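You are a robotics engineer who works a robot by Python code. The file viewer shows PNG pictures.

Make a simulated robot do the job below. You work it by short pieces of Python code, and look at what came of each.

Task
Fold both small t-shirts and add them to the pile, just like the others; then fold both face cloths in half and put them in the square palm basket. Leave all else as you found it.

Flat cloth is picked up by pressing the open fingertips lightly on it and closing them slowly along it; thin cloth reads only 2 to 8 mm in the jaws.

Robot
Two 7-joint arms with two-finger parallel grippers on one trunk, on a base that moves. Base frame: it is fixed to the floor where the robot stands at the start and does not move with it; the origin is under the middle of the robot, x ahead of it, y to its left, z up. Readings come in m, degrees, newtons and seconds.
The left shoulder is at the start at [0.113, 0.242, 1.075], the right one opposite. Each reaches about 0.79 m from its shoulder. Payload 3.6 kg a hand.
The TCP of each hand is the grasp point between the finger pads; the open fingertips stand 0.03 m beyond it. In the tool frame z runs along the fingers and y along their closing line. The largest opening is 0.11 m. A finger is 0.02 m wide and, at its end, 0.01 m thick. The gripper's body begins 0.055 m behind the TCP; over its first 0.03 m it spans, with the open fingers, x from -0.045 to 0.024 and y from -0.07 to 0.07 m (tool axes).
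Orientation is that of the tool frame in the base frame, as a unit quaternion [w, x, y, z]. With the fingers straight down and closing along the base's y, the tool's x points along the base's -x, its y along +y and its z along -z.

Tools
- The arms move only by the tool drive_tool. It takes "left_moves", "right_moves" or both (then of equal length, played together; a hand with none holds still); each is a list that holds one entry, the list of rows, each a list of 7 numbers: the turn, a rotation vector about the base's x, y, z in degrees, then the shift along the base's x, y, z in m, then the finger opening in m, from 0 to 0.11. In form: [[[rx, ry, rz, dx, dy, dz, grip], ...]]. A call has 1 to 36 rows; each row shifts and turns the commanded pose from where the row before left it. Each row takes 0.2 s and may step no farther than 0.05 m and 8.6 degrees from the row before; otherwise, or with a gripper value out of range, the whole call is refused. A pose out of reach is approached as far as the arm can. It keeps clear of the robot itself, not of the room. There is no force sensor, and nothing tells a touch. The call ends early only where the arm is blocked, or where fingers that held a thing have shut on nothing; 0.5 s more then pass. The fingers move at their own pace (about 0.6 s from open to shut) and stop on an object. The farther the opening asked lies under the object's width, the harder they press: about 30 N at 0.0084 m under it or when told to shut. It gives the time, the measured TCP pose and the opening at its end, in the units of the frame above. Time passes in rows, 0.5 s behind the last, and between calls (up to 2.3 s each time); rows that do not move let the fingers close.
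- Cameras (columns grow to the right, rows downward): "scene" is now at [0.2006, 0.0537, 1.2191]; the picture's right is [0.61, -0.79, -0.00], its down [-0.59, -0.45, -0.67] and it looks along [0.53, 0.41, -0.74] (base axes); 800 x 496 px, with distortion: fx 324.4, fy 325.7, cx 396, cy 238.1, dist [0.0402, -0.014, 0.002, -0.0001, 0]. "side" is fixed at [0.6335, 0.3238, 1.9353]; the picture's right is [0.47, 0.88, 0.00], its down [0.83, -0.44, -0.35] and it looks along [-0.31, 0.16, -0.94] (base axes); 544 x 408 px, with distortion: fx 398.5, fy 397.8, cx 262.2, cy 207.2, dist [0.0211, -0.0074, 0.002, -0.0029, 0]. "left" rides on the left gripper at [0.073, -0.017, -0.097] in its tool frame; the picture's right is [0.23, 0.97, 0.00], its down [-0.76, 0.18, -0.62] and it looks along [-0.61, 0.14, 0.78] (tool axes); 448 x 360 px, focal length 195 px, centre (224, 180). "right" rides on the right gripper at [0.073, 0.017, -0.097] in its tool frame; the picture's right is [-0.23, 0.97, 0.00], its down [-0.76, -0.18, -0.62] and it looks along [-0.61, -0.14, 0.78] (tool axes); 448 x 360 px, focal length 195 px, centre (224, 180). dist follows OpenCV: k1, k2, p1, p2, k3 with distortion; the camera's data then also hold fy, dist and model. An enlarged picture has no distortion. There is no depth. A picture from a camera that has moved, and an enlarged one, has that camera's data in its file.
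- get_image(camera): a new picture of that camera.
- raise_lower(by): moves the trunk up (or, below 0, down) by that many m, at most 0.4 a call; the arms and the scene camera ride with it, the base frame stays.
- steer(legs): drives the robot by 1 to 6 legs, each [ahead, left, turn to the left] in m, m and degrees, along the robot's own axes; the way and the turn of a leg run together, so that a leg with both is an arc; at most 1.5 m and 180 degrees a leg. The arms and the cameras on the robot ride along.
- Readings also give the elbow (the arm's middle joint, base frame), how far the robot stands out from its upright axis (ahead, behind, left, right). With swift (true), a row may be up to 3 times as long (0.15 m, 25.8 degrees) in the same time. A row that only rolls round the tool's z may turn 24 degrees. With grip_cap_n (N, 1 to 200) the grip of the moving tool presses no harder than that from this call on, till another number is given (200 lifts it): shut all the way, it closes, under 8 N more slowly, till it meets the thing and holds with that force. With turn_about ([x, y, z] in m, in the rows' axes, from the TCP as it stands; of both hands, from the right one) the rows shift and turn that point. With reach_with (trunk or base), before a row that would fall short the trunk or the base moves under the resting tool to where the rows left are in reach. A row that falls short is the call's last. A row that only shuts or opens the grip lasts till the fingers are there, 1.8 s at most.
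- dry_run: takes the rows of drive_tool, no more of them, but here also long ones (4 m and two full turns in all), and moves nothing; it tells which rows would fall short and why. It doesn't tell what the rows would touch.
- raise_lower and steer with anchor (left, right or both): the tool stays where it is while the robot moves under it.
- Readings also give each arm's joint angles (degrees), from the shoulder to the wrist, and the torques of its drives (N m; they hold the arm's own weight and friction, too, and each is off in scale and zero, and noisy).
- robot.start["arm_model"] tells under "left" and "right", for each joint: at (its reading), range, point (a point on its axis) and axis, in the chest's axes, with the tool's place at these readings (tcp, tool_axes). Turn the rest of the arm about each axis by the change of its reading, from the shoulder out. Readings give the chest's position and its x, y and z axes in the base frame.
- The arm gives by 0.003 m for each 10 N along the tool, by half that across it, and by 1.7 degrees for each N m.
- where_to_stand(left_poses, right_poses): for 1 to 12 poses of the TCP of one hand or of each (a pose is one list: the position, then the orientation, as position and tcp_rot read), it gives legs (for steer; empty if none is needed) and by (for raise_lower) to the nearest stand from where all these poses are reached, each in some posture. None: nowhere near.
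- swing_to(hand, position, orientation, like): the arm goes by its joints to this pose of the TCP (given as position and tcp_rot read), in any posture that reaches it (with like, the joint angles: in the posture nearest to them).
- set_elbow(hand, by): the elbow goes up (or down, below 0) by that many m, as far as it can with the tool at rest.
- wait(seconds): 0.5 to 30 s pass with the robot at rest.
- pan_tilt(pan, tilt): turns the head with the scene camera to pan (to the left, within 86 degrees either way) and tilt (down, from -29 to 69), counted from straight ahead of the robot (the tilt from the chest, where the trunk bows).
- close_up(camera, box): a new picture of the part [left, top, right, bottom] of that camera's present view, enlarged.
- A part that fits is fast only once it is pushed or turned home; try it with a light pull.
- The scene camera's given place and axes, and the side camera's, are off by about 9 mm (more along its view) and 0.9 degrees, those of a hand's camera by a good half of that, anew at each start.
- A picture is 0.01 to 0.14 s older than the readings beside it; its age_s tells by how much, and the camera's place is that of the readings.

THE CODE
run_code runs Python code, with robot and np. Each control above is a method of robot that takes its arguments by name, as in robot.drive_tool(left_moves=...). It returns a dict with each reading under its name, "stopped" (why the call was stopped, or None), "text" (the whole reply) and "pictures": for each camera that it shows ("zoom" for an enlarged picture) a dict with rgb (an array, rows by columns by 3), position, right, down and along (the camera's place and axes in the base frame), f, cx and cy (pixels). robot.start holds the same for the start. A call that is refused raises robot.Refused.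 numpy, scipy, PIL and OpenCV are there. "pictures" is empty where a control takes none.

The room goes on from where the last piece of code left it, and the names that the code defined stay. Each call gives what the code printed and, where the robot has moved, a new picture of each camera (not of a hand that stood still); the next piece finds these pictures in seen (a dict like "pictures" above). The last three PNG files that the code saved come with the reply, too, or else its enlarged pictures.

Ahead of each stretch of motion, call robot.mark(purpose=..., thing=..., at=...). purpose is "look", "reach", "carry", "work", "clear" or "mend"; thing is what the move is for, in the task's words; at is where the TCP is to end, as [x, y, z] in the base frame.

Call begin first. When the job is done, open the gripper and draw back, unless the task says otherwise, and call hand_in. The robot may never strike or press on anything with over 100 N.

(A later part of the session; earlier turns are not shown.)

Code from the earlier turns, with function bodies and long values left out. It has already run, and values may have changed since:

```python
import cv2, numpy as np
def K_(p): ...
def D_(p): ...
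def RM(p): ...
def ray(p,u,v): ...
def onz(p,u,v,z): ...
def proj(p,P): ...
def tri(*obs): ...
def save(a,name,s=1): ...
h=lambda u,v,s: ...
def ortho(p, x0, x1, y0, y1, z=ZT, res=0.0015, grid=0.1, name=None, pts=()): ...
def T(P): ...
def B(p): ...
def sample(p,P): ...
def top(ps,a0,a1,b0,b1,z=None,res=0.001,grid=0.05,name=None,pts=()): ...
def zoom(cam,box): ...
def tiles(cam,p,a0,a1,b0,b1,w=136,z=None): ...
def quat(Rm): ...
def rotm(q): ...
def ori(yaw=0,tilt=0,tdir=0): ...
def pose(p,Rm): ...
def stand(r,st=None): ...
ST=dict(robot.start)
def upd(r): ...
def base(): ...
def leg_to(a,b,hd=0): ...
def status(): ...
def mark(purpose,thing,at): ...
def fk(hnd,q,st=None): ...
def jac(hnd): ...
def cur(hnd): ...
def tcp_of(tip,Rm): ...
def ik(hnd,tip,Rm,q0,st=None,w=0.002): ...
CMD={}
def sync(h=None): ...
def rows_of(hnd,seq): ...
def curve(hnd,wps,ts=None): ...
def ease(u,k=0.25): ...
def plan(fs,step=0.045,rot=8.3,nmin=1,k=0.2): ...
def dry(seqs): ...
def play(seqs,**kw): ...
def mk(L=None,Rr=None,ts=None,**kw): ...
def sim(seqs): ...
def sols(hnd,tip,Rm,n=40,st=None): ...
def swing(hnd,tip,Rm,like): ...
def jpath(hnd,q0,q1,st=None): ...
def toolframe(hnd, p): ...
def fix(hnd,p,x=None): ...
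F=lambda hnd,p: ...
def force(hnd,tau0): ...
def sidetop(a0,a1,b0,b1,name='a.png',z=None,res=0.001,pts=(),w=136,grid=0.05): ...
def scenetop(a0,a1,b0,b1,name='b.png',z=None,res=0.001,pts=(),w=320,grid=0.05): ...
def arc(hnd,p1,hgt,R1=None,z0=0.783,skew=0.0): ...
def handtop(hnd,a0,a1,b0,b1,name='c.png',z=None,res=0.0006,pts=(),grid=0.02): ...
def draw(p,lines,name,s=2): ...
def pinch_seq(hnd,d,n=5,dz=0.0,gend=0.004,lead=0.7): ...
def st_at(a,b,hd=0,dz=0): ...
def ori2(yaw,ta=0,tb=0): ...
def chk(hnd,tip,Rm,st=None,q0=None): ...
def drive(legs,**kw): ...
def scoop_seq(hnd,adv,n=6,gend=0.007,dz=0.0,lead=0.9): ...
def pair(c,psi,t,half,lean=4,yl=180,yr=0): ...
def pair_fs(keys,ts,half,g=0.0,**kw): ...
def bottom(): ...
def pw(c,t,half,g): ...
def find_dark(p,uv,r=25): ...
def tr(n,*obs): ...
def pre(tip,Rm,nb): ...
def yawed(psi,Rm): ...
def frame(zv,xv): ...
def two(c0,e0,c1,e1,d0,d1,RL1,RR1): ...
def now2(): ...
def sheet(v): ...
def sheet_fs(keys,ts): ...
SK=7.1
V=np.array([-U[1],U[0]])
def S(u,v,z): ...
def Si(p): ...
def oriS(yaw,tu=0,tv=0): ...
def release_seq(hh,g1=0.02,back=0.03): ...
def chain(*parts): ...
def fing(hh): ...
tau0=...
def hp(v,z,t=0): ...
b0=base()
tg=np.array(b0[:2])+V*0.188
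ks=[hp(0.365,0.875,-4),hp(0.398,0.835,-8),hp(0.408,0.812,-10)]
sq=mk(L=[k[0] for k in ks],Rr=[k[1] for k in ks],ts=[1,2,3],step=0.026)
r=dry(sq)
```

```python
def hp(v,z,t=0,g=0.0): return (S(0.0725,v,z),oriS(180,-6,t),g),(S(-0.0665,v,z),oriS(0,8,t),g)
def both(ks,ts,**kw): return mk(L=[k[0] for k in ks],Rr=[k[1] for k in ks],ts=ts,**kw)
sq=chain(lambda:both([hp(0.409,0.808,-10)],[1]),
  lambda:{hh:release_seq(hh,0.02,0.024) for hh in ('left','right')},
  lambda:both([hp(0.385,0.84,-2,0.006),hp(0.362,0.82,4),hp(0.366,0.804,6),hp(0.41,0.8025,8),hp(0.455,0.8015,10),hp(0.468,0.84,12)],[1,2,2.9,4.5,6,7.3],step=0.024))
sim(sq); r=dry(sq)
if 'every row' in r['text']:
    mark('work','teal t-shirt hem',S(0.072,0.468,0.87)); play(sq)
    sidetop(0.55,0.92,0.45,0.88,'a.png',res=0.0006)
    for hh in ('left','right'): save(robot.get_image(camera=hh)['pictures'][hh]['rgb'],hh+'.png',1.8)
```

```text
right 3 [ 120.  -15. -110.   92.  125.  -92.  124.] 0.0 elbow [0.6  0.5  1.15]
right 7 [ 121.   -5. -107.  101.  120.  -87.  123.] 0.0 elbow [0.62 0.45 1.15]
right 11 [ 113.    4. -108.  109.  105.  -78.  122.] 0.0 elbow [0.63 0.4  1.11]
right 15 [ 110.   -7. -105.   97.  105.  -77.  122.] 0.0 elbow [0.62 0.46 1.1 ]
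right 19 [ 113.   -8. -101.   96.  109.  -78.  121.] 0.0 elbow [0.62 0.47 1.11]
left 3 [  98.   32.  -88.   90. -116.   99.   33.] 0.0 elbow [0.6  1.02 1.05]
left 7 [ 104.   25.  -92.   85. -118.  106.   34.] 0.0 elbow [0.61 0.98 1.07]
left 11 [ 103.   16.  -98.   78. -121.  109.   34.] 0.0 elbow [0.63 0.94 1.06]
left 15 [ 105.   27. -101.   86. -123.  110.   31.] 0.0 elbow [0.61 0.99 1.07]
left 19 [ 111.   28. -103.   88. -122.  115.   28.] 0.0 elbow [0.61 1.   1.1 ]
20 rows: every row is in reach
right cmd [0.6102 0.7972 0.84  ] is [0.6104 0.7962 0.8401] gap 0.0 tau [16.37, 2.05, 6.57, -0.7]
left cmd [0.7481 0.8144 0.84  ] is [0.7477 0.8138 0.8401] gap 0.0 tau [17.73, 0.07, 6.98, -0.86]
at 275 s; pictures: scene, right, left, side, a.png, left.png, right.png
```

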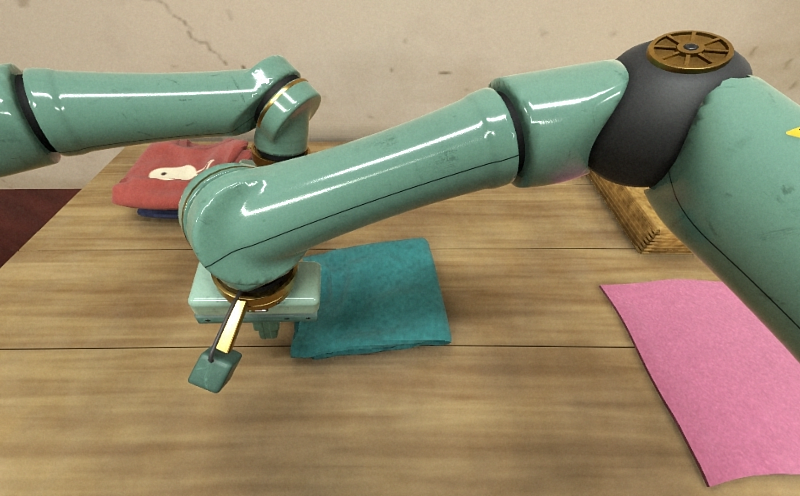

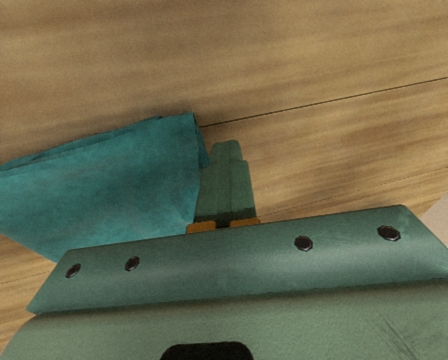

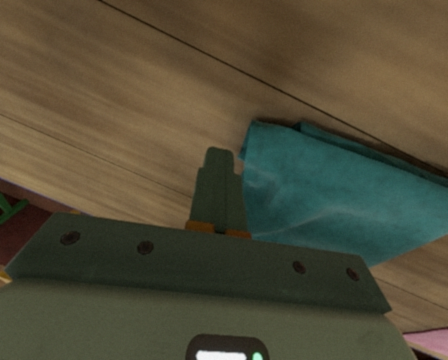

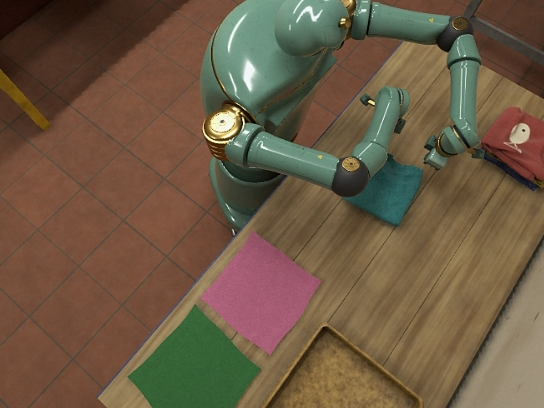

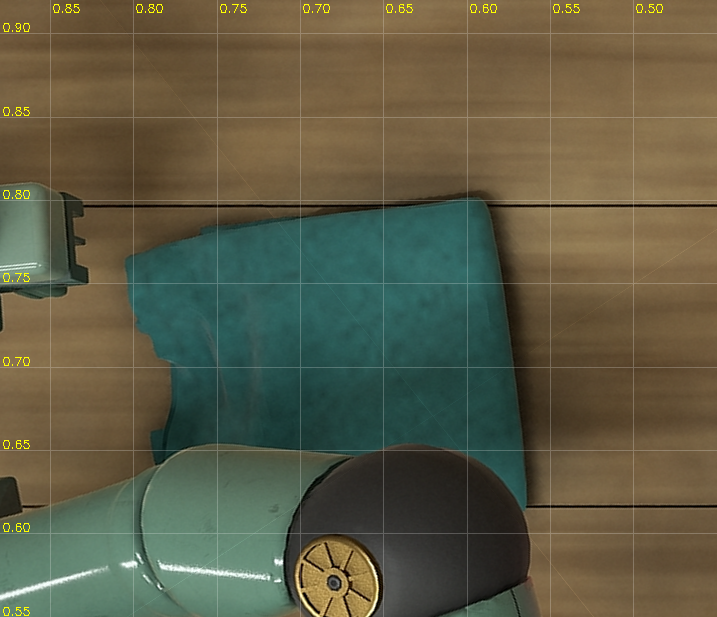

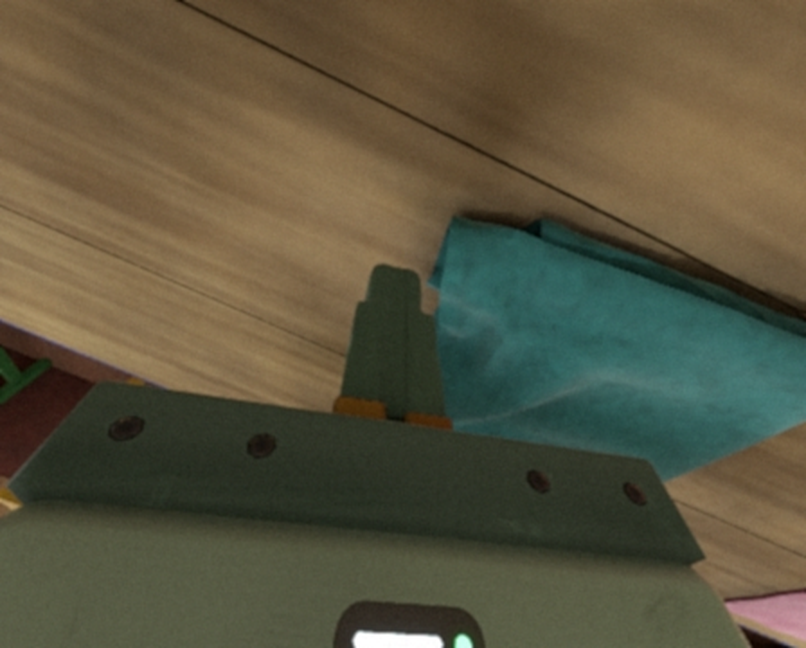

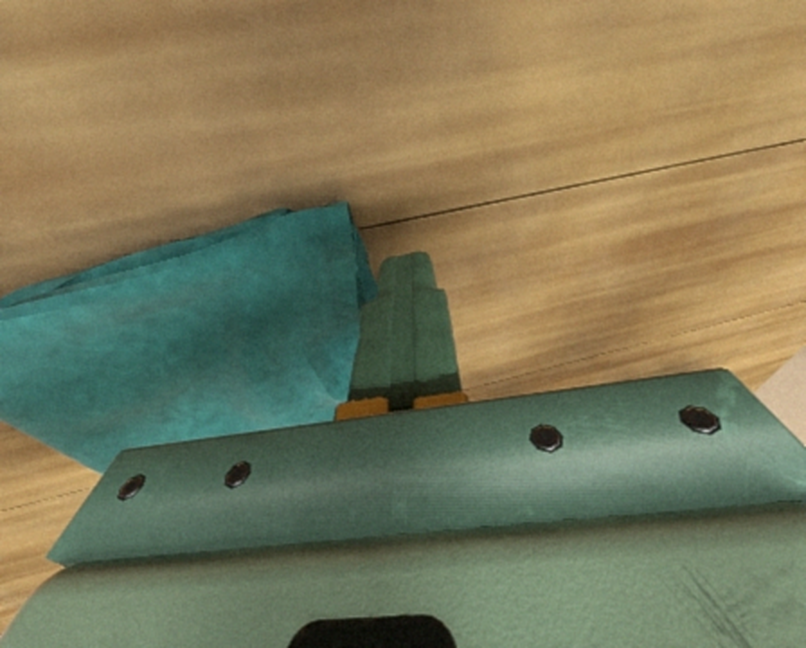

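```python
def pk(v,z,t,g): return (S(0.001+0.077,v,z),oriS(180,-4,t),g),(S(0.001-0.077,v,z),oriS(0,4,t),g)
st=st_at(0.228,0.505,0)
for v,z in [(0.19,0.8015),(0.267,0.8015)]:
    k=pk(v,z,40,0.05); chk('left',k[0][0].round(3),k[0][1],st); chk('right',k[1][0].round(3),k[1][1],st)
mark('reach','teal t-shirt fold edge',S(0.078,0.21,0.83))
r=drive([leg_to(0.228,0.505,0)]); print(Si(CMD['left'][0]),Si(CMD['right'][0]))
sq=both([pk(0.26,0.85,25,0.03),pk(0.215,0.828,37,0.05),pk(0.228,0.806,40,0.05)],[1.5,2.6,3.4],step=0.035); sim(sq); r=dry(sq)
if 'every row' in r['text']:
    play(sq); tau0={hh:list(ST[hh+'_joint torques']) for hh in ('left','right')}
    sidetop(0.55,0.92,0.45,0.88,'a.png',res=0.0006)
    for hh in ('left','right'): save(robot.get_image(camera=hh)['pictures'][hh]['rgb'],hh+'.png',1.8)
```

```text
left [0.788 0.539 0.802] [  97.  -21. -105.   31. -162.  149.   -4.] err 0.46 elbow [0.62 0.61 1.03]
right [0.635 0.52  0.802] [ 92.  37. -98. 123.  89. -50.  92.] err 0.0 elbow [0.6  0.09 1.01]
left [0.778 0.616 0.802] [ 109.   -6. -123.   59. -127.  129.   20.] err 0.0 elbow [0.65 0.69 1.08]
right [0.626 0.597 0.802] [ 92.  23. -97. 117.  83. -52. 105.] err 0.0 elbow [0.63 0.17 1.  ]
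base [0.2321 0.5023 0.6   ]
[0.0763 0.3356] [-0.062   0.3337]
left 3 [ 114.   -4. -115.   61. -123.  128.   21.] 0.0 elbow [0.65 0.7  1.11]
left 6 [ 108.  -15. -125.   46. -125.  132.   14.] 0.0 elbow [0.63 0.64 1.07]
right 3 [103.  24. -96. 121.  96. -64. 111.] 0.0 elbow [0.64 0.16 1.06]
right 6 [ 91.  31. -96. 121.  86. -53. 100.] 0.0 elbow [0.62 0.13 1.01]
7 rows: every row is in reach
left cmd [0.7832 0.5769 0.806 ] is [0.7829 0.5773 0.8058] gap 0.0499 tau [18.08, 1.25, 4.37, -2.71]
right cmd [0.6304 0.5579 0.806 ] is [0.6299 0.5584 0.8061] gap 0.0499 tau [16.97, -1.02, 5.88, 1.27]
at 278 s; pictures: scene, right, left, side, a.png, left.png, right.png
```

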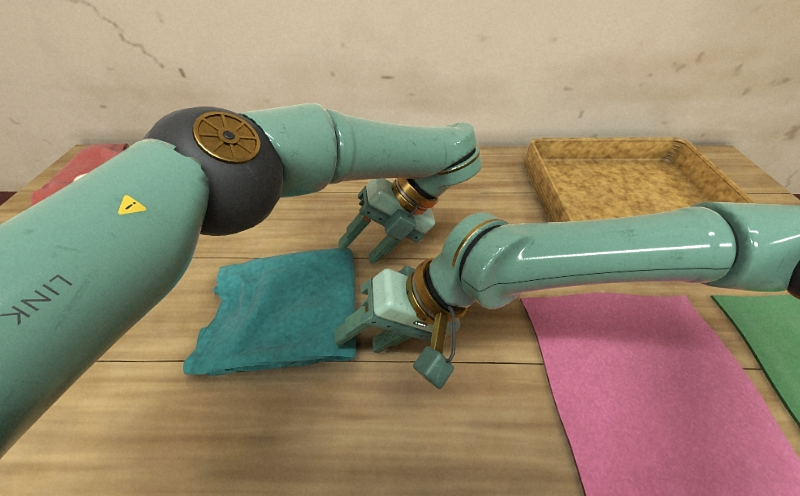

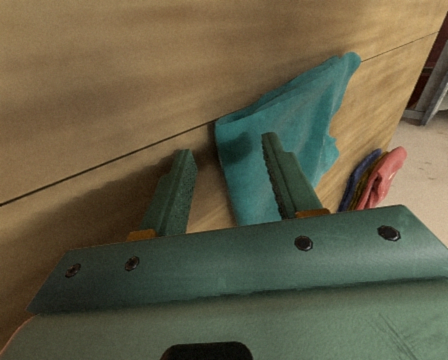

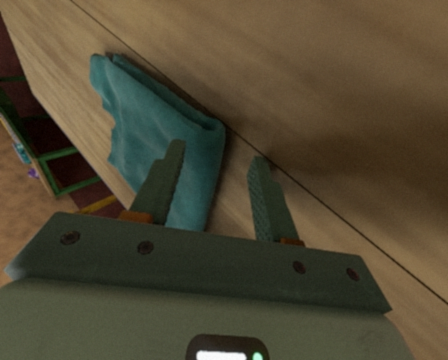

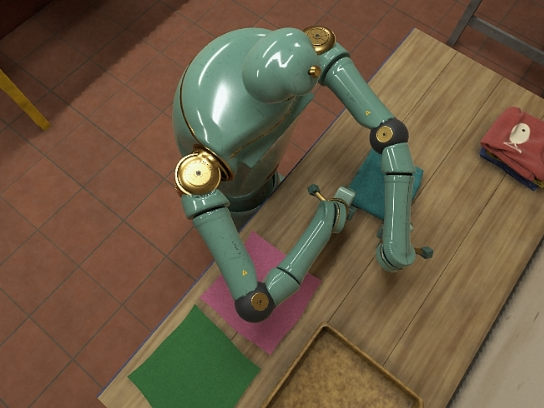

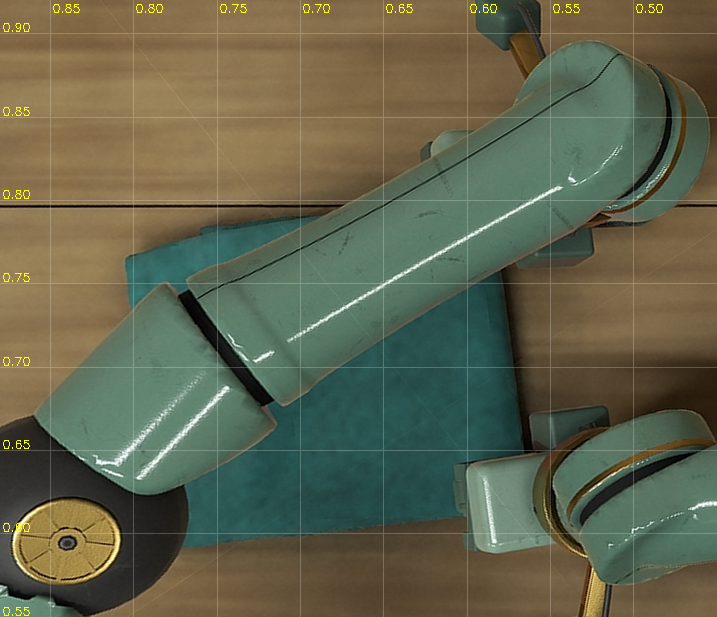

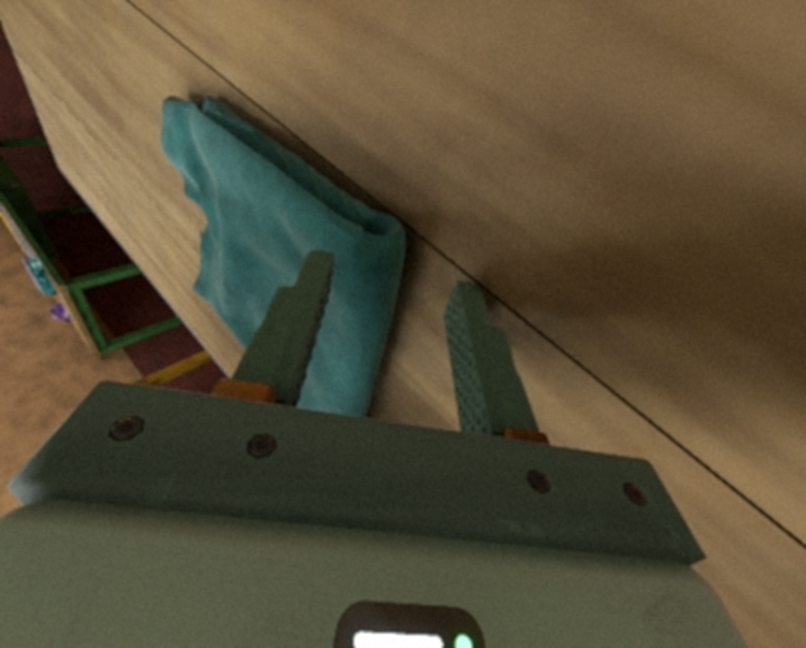

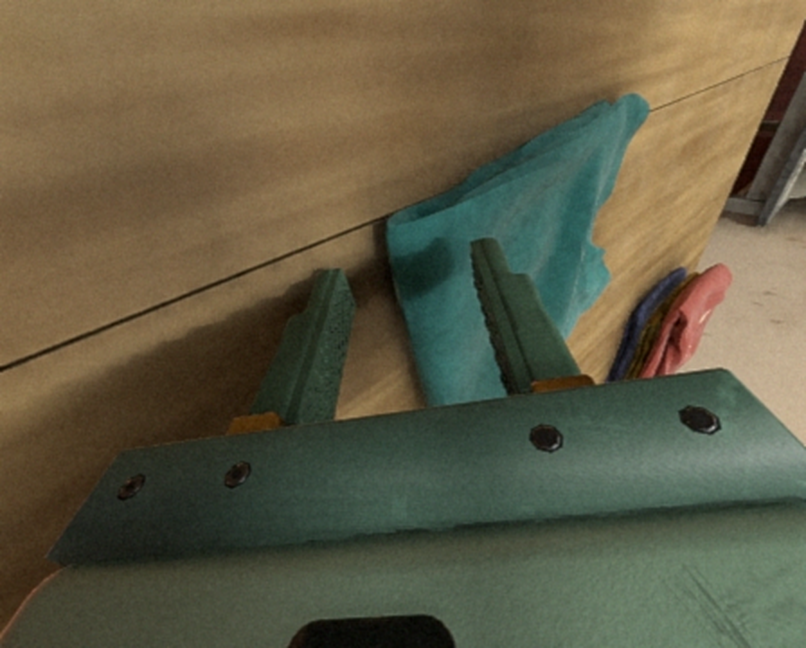

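```python
mark('reach','teal t-shirt fold edge',S(0.078,0.245,0.825))
sq=both([pk(0.238,0.8017,40,0.05),pk(0.267,0.8015,40,0.05)],[1,3],step=0.012)
play(sq); print([force(hh,tau0[hh]).round(1) for hh in ('left','right')])
for hh in ('left','right'): save(zoom(hh,[114,50,334,226])['rgb'],hh+'.png',1.3)
```

```text
left cmd [0.7784 0.6156 0.8015] is [0.7785 0.6144 0.8025] gap 0.0501 tau [15.5, 2.75, 3.29, -2.22]
right cmd [0.6256 0.5966 0.8015] is [0.6256 0.5963 0.8013] gap 0.0499 tau [16.32, -0.39, 6.17, 1.7]
[array([ 1.7, -3.7,  4.7]), array([ 1.1,  2.3, -0.9])]
at 280 s; pictures: scene, right, left, side, left.png, right.png
```

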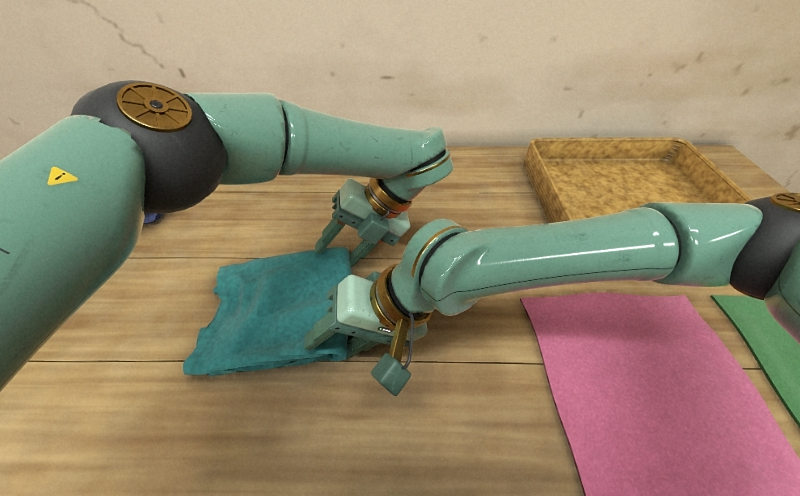

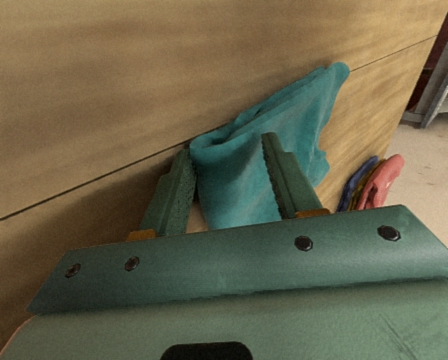

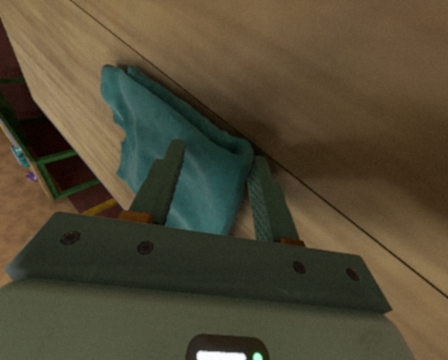

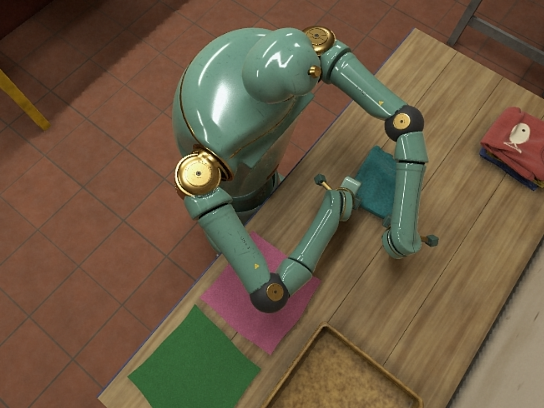

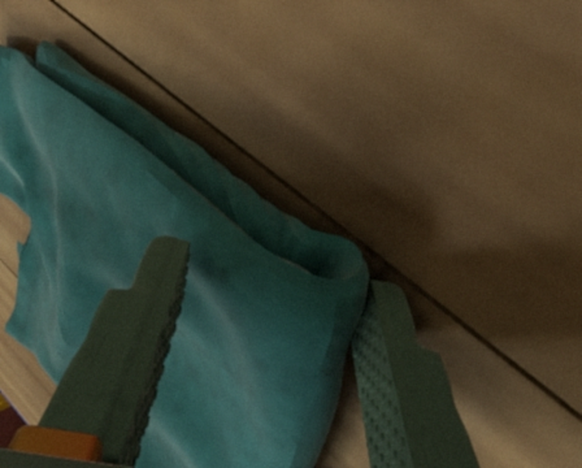

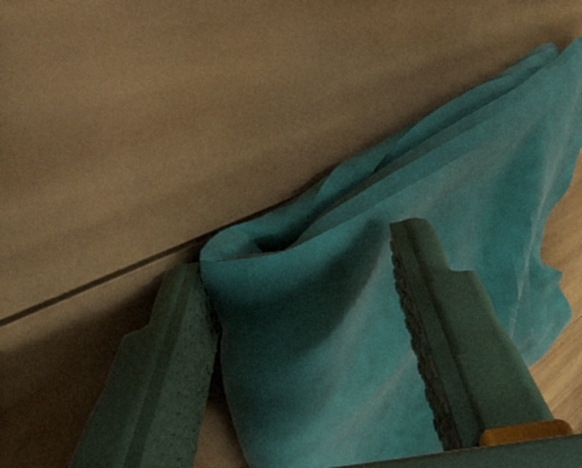

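```python
sq={hh:scoop_seq(hh,V*0.009) for hh in ('left','right')}
play(sq); print([force(hh,tau0[hh]).round(1) for hh in ('left','right')]); print(Si(CMD['left'][0]),Si(CMD['right'][0]))
for hh in ('left','right'): save(zoom(hh,[94,30,354,238])['rgb'],hh+'.png',1.3)
save(zoom('scene',[170,220,400,390])['rgb'],'z1.png',1.2)
```

```text
left cmd [0.7788 0.6081 0.7877] is [0.7788 0.6091 0.7899] gap 0.0084 tau [14.94, 0.05, 4.5, -2.11]
right cmd [0.627  0.5892 0.7877] is [0.627  0.5892 0.7887] gap 0.0085 tau [16.27, -0.45, 5.54, 1.28]
[array([-1.8,  3.3,  8.1]), array([0.5, 1.5, 0.8])]
[0.0775 0.2595] [-0.0755  0.2595]
at 287 s; pictures: scene, right, left, side, left.png, right.png, z1.png
```

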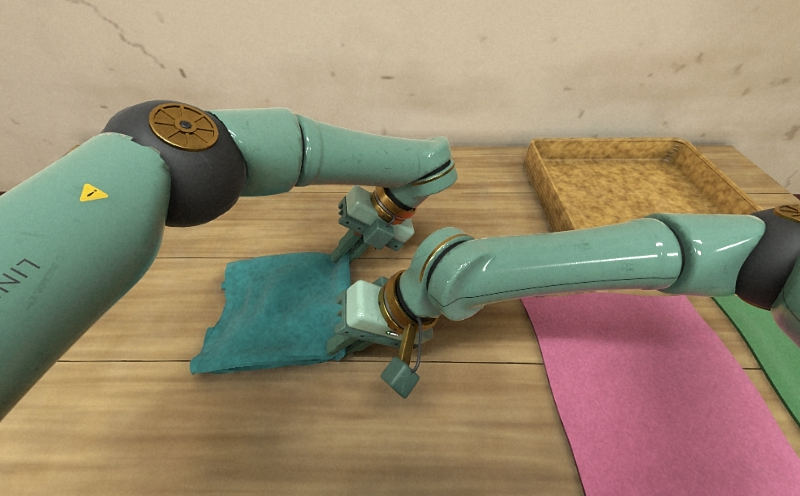

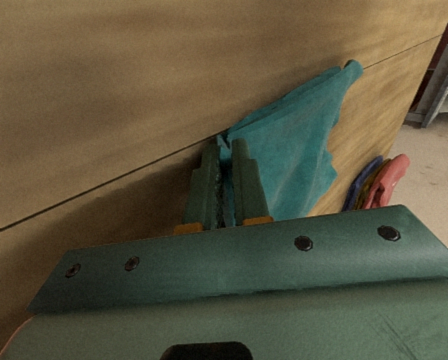

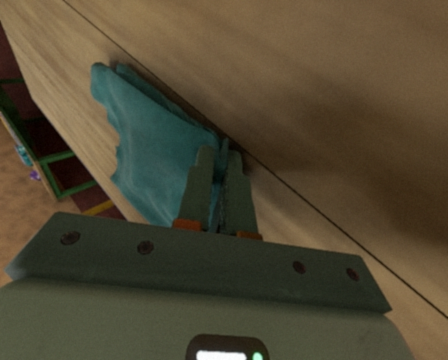

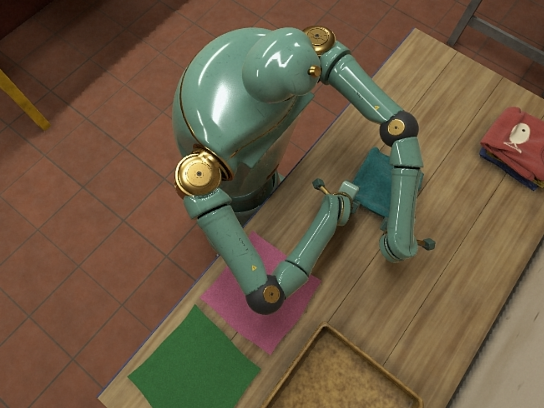

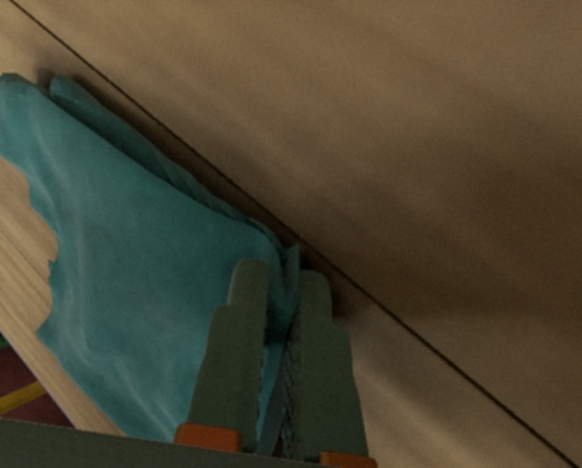

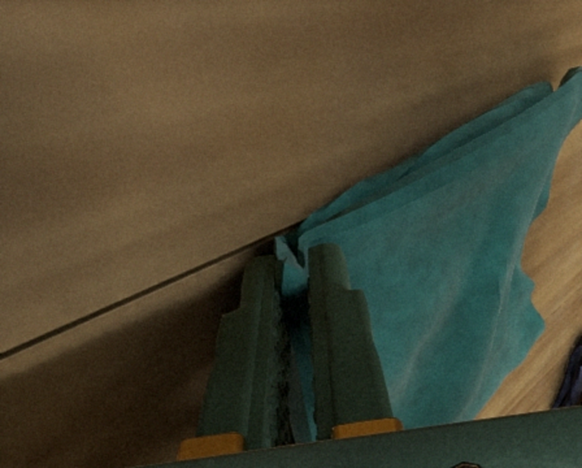

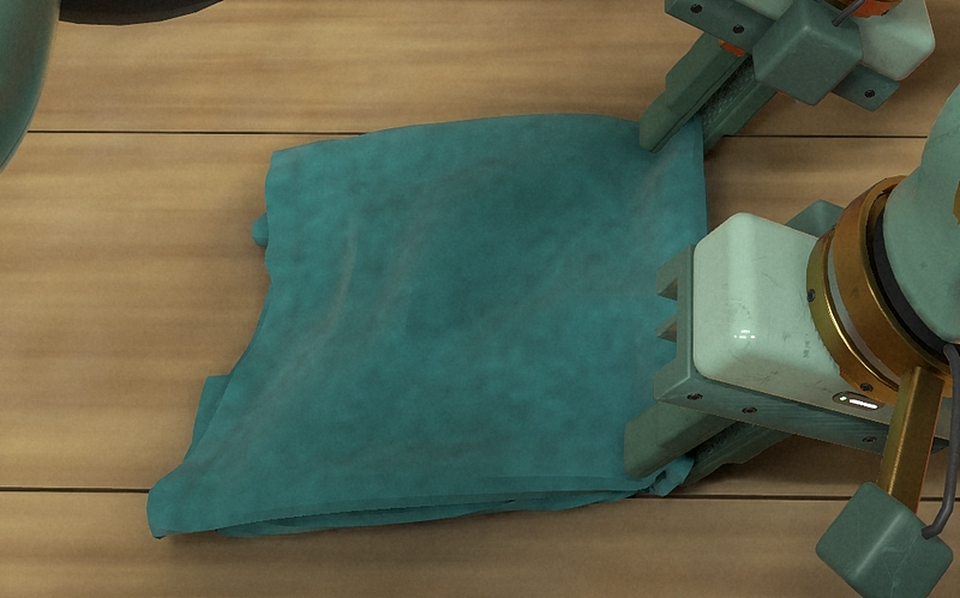

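```python
c0=(np.array(CMD['left'][0])+np.array(CMD['right'][0]))/2; half=np.linalg.norm(np.array(CMD['left'][0])-np.array(CMD['right'][0]))/2; print(c0,half)
keys=[[*c0,SK,40],[0.698,0.63,0.88,SK,35],[0.695,0.655,0.99,10,18],[0.705,0.62,1.08,34,0],[0.73,0.555,1.118,82,-20]]
sq=plan(pair_fs(keys,[1,2,3,4.6],half),step=0.04); sim(sq); r=dry(sq)
```

```text
[0.7029 0.5987 0.7877] 0.07649720149662474
left 3 [ 112.   -5. -123.   62. -124.  128.   21.] 0.0 elbow [0.65 0.7  1.1 ]
left 7 [ 124.    7. -117.   76. -120.  130.   20.] 0.0 elbow [0.64 0.76 1.17]
left 11 [ 133.   21. -107.   80. -113.  131.   17.] 0.0 elbow [0.6  0.83 1.21]
left 15 [ 135.   30.  -94.   80. -109.  131.   42.] 0.0 elbow [0.58 0.88 1.22]
left 19 [ 132.   36.  -80.   93. -113.  123.   83.] 0.0 elbow [0.57 0.91 1.2 ]
left 23 [ 132.   35.  -77.  102. -120.  123.  108.] 0.0 elbow [0.57 0.9  1.21]
left 24 [ 132.   35.  -77.  102. -120.  123.  109.] 0.0 elbow [0.57 0.9  1.21]
right 3 [ 93.  22. -95. 118.  85. -56. 107.] 0.0 elbow [0.64 0.17 1.01]
right 7 [109.  13. -91. 114. 105. -67. 115.] 0.0 elbow [0.65 0.22 1.1 ]
right 11 [129.   0. -87.  96. 138. -90. 112.] 0.0 elbow [0.63 0.29 1.21]
right 15 [ 138.    2.  -84.   87.  159. -119.   93.] 0.0 elbow [0.6  0.28 1.25]
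right 19 [ 136.    9.  -79.   91.  157. -134.   72.] 0.0 elbow [0.61 0.24 1.24]
right 23 [ 129.   15.  -71.   96.  150. -140.   57.] 0.0 elbow [0.62 0.21 1.21]
right 24 [ 128.   15.  -70.   96.  150. -140.   56.] 0.0 elbow [0.62 0.21 1.21]
25 rows: every row is in reach
at 290 s; pictures: scene, side
```

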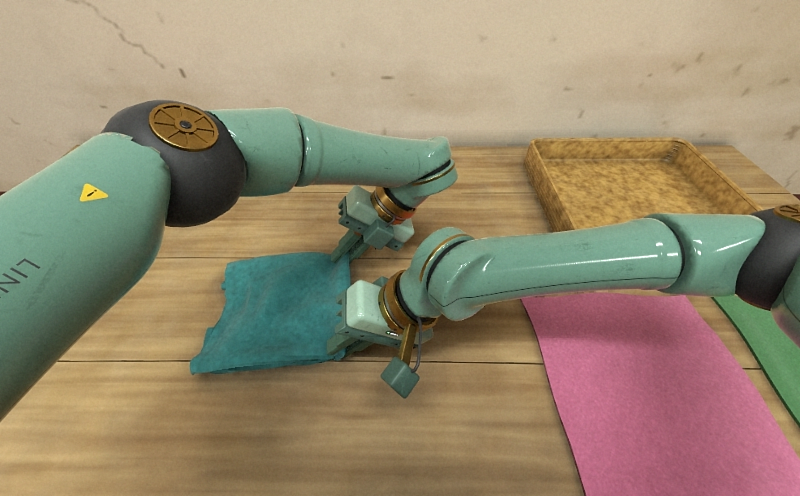

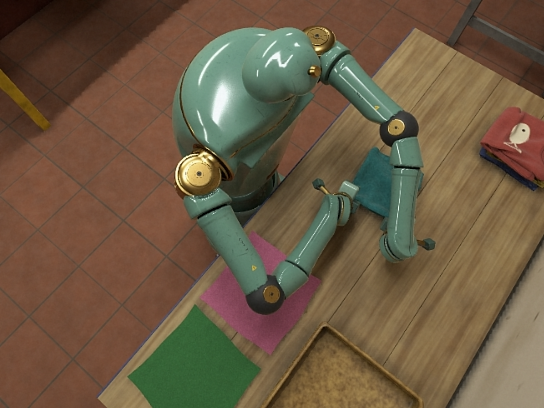

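```python
half=0.0772
sq=plan(pair_fs(keys,[1,2,3,4.6],half),step=0.04)
mark('carry','folded teal t-shirt',[0.73,0.555,1.145]); play(sq)
save(zoom('side',[300,130,470,258])['rgb'],'z1.png',1.5)
for hh in ('left','right'): save(robot.get_image(camera=hh)['pictures'][hh]['rgb'],hh+'.png',1.6)
```

```text
left cmd [0.7407 0.6314 1.118 ] is [0.7406 0.6318 1.1179] gap 0.0072 tau [14.3, -0.02, 6.44, -2.59]
right cmd [0.7193 0.4786 1.118 ] is [0.7197 0.479  1.1178] gap 0.0076 tau [17.62, 1.24, 5.28, -1.76]
at 296 s; pictures: scene, right, left, side, z1.png, left.png, right.png
```

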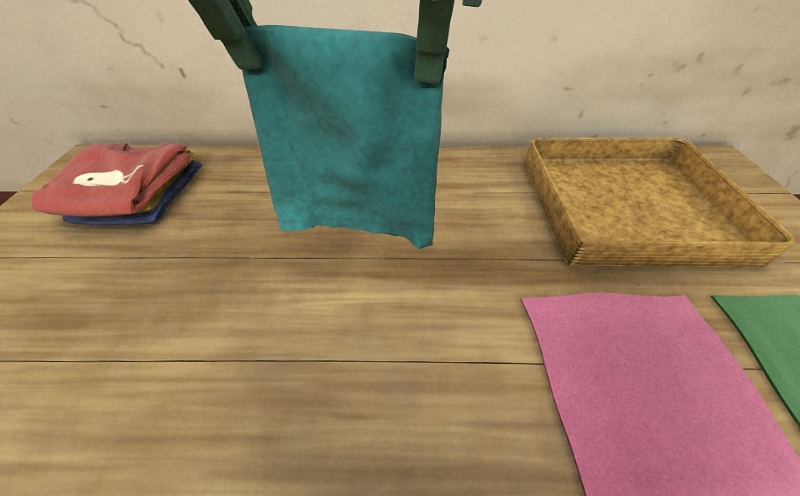

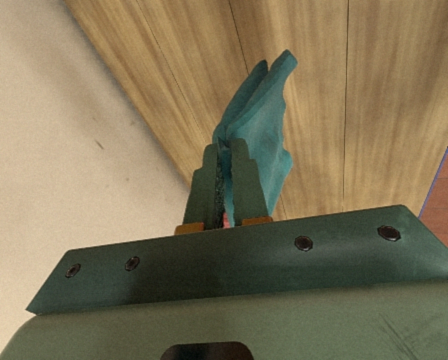

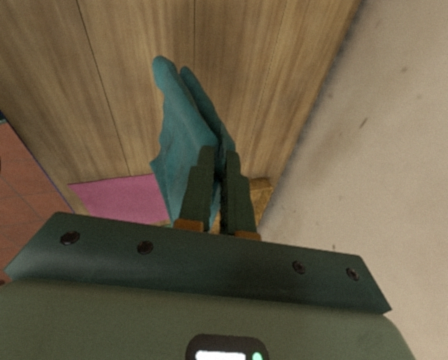

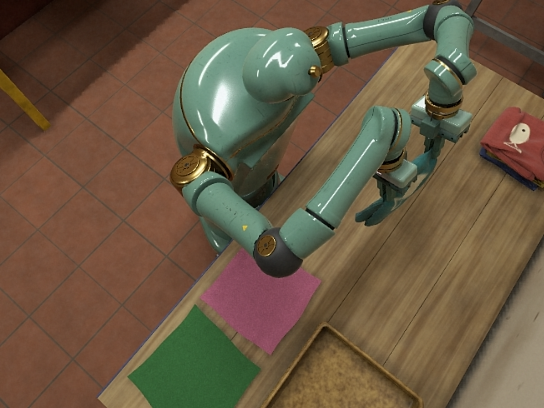

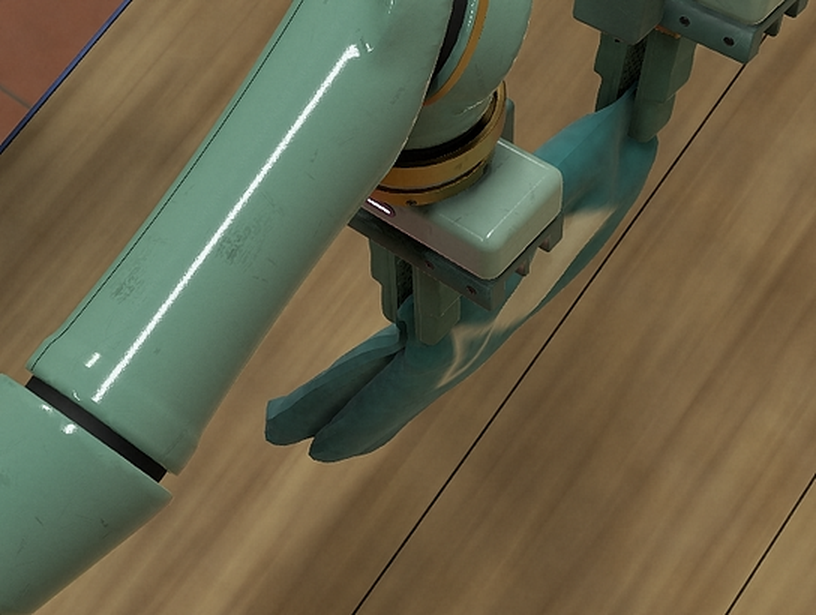

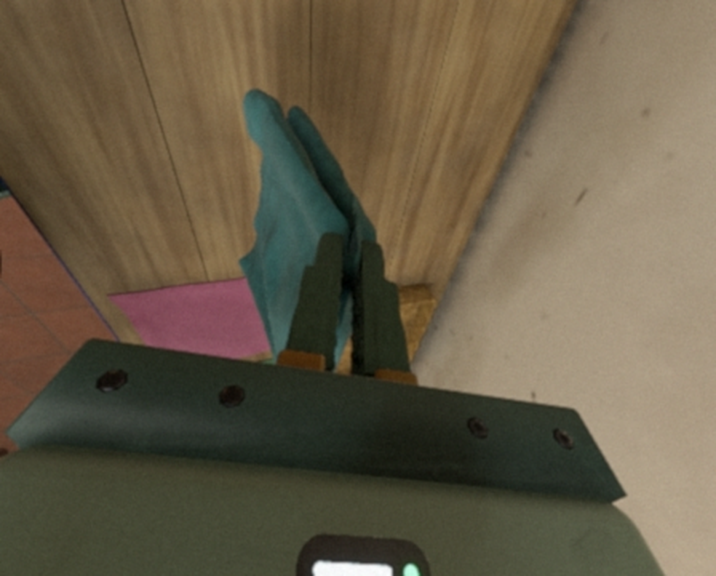

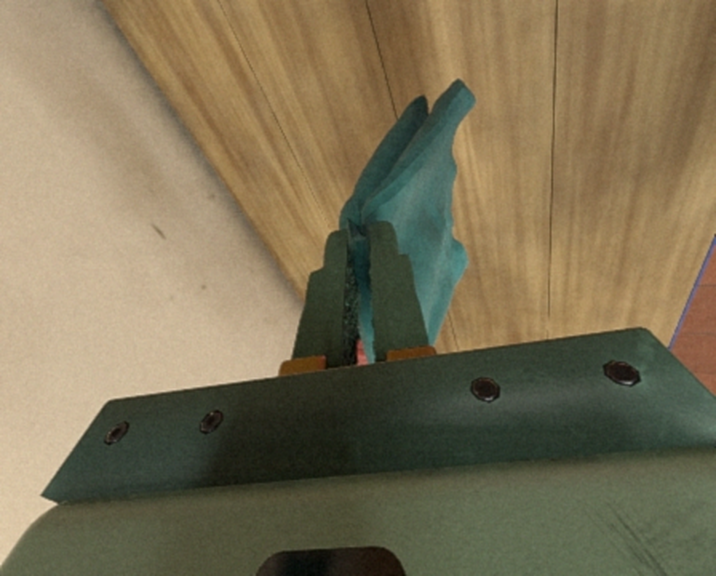

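```python
mark('carry','folded teal t-shirt',[0.722,1.047,1.145])
r=drive([leg_to(0.235,0.93,8)]); status()
z=zoom('side',[450,80,544,210]); save(z['rgb'],'z1.png',1.3)
sidetop(0.78,1.17,0.88,1.27,'a.png',z=0.83,res=0.0006)
```

```text
base [0.2291 0.9271 8.5   ]
t 299.3 base [0.2291 0.9271 8.5   ] chest [0.324  0.9398 1.0815]
left tcp [0.7119 1.1256 1.1458] tip [0.722  1.1235 1.1176] z [ 0.34 -0.07 -0.94] y [0.94 0.   0.34] gap 0.0072
   q [131.9, 35.2, -76.8, 102.3, -120.3, 123.6, 109.3] tau [13.92, -0.45, 6.42, -2.82, -0.19, -0.2, 0.01] elbow [0.522 1.371 1.206]
right tcp [0.7115 0.9675 1.1456] tip [0.7218 0.9694 1.1175] z [ 0.34  0.06 -0.94] y [-0.94  0.01 -0.34] gap 0.0076
   q [130.6, 15.5, -73.1, 96.3, 148.6, -135.9, 52.3] tau [17.73, 1.41, 5.31, -1.78, -0.19, -0.27, -0.02] elbow [0.656 0.686 1.218]
at 300 s; pictures: scene, right, left, side, z1.png, a.png
```

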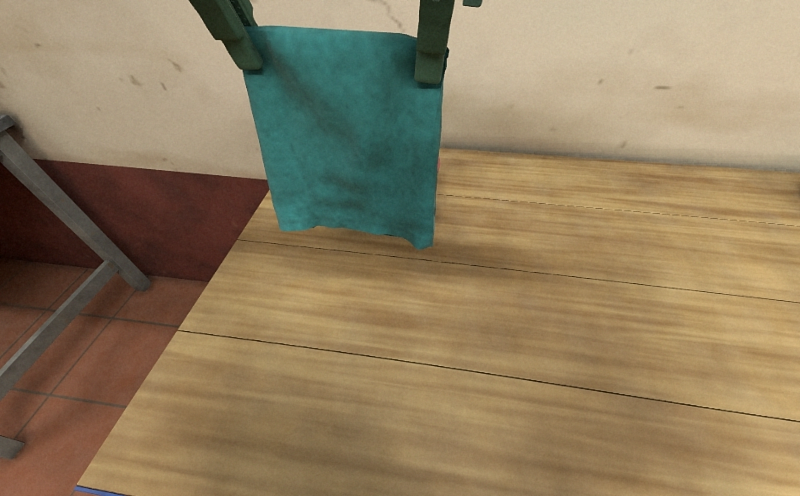

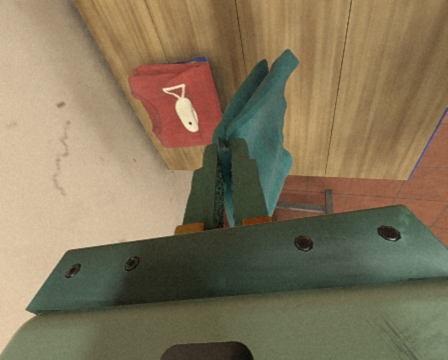

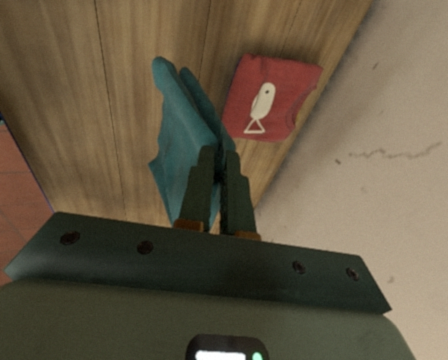

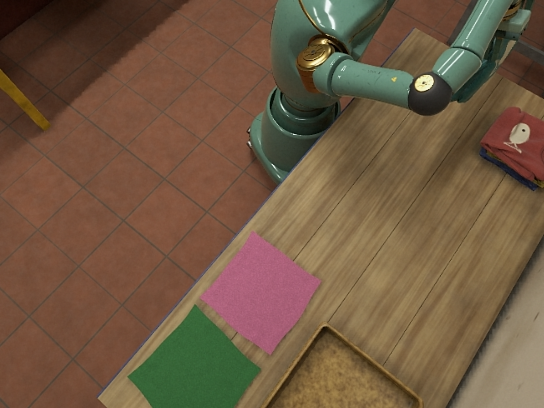

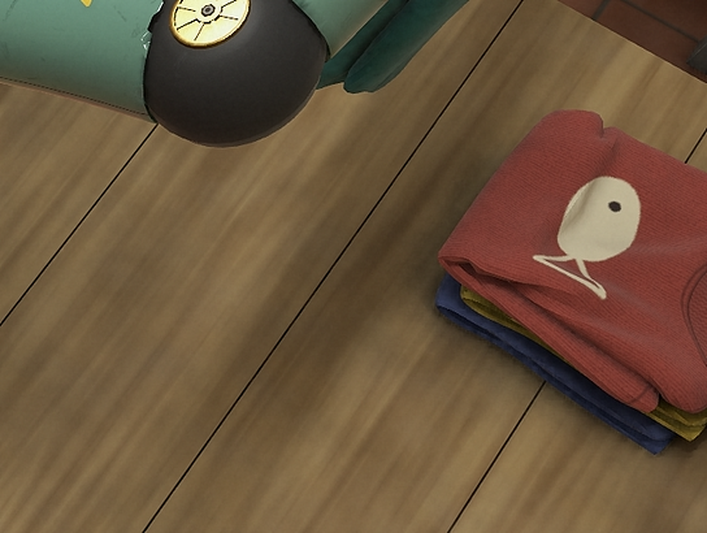

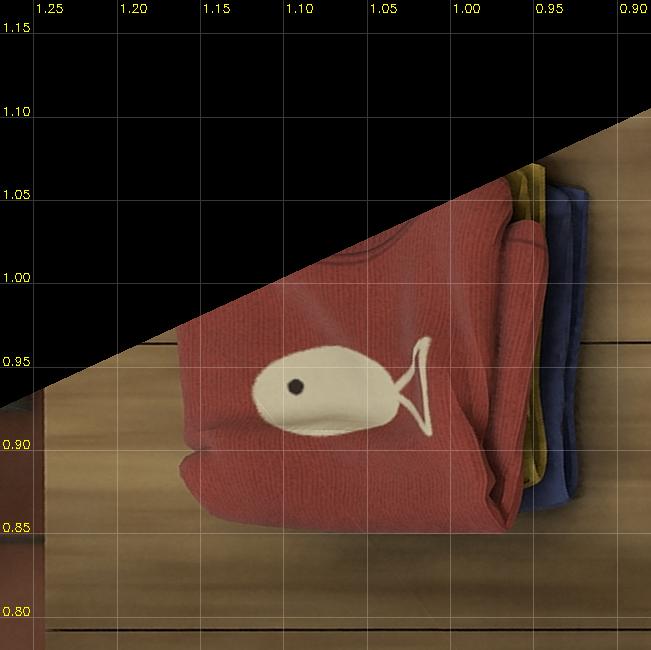

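```python
zl=zoom('left',[140,40,340,240]); save(zl['rgb'],'zl.png',2); print(zl['rgb'].shape)
zr=zoom('right',[110,35,310,235]); save(zr['rgb'],'zr.png',2); print(zr['rgb'].shape)
zs=zoom('scene',[230,10,480,260]); save(zs['rgb'],'zs.png',1.5); print(zs['rgb'].shape)
```

```text
(360, 448, 3)
(360, 448, 3)
(499, 800, 3)
at 300 s; pictures: zl.png, zr.png, zs.png
```

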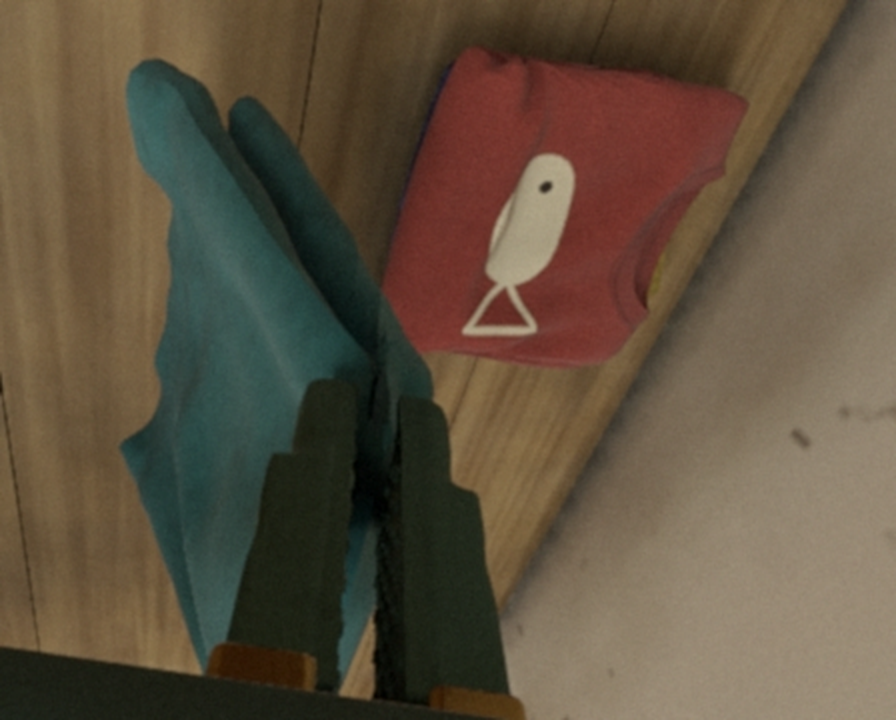

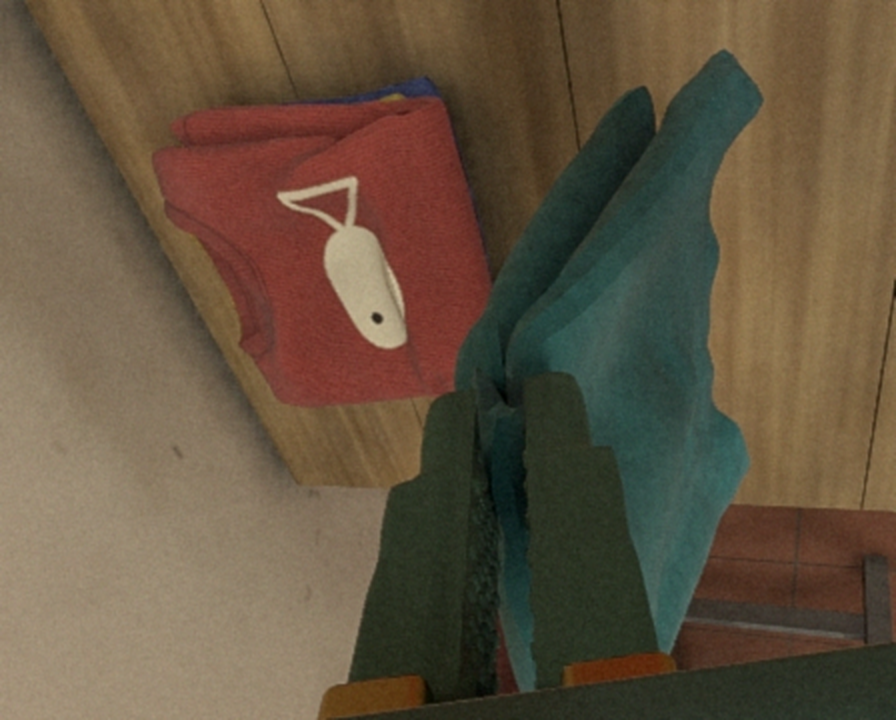

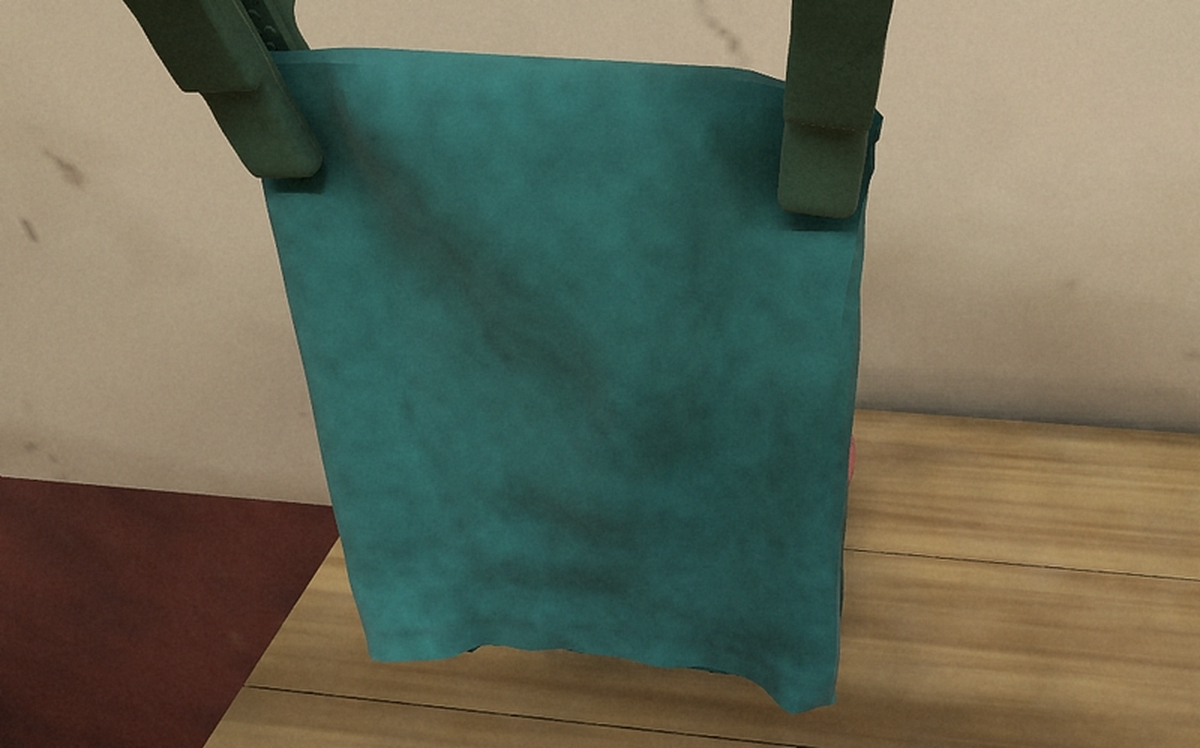

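```python
L_=F('left',zl);R_=F('right',zr)
tr('eye',(L_,*h(546,186,2)),(R_,*h(377,318,2)))
tr('tail near',(L_,*h(464,333,2)),(R_,*h(357,178,2)))
tr('tail far',(L_,*h(537,332,2)),(R_,*h(278,194,2)))
tr('collar tip L',(L_,*h(725,172,2)),(R_,*h(240,345,2)))
tr('collar tip R',(L_,*h(650,310,2)),(R_,*h(164,204,2)))
tr('sh L',(L_,*h(748,103,2)),(R_,*h(283,402,2)))
tr('hem R',(zs,*h(795,713,1.5)),(R_,*h(762,98,2)))
tr('hem R2',(zs,*h(834,704,1.5)),(R_,*h(724,52,2)))
tr('hem L',(zs,*h(372,660,1.5)),(L_,*h(150,62,2)))
for n,P,uv in [('red near R',R_,(442,98)),('red near L',L_,(468,48))]:
    for z in (0.83,0.845): print(n,z,T(onz(P,*h(*uv,2),z)).round(3))
```

```text
eye [0.942 1.087 0.835] [0.0046, 0.0046]
tail near [0.908 0.992 0.853] [0.0034, 0.0034]
tail far [0.968 0.994 0.85 ] [0.0035, 0.0035]
collar tip L [1.091 1.11  0.819] [0.0043, 0.0043]
collar tip R [1.096 0.998 0.813] [0.0044, 0.0044]
sh L [1.062 1.155 0.836] [0.0037, 0.0037]
hem R [0.687 0.965 0.939] [0.0005, 0.0005]
hem R2 [0.7   0.95  0.932] [0.0005, 0.0005]
hem L [0.695 1.137 0.931] [0.0025, 0.0025]
red near R 0.83 [0.857 0.966 0.83 ]
red near R 0.845 [0.85  0.963 0.845]
red near L 0.83 [0.861 1.149 0.83 ]
red near L 0.845 [0.854 1.151 0.845]
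at 300 s; pictures: none, as the robot has not moved
```

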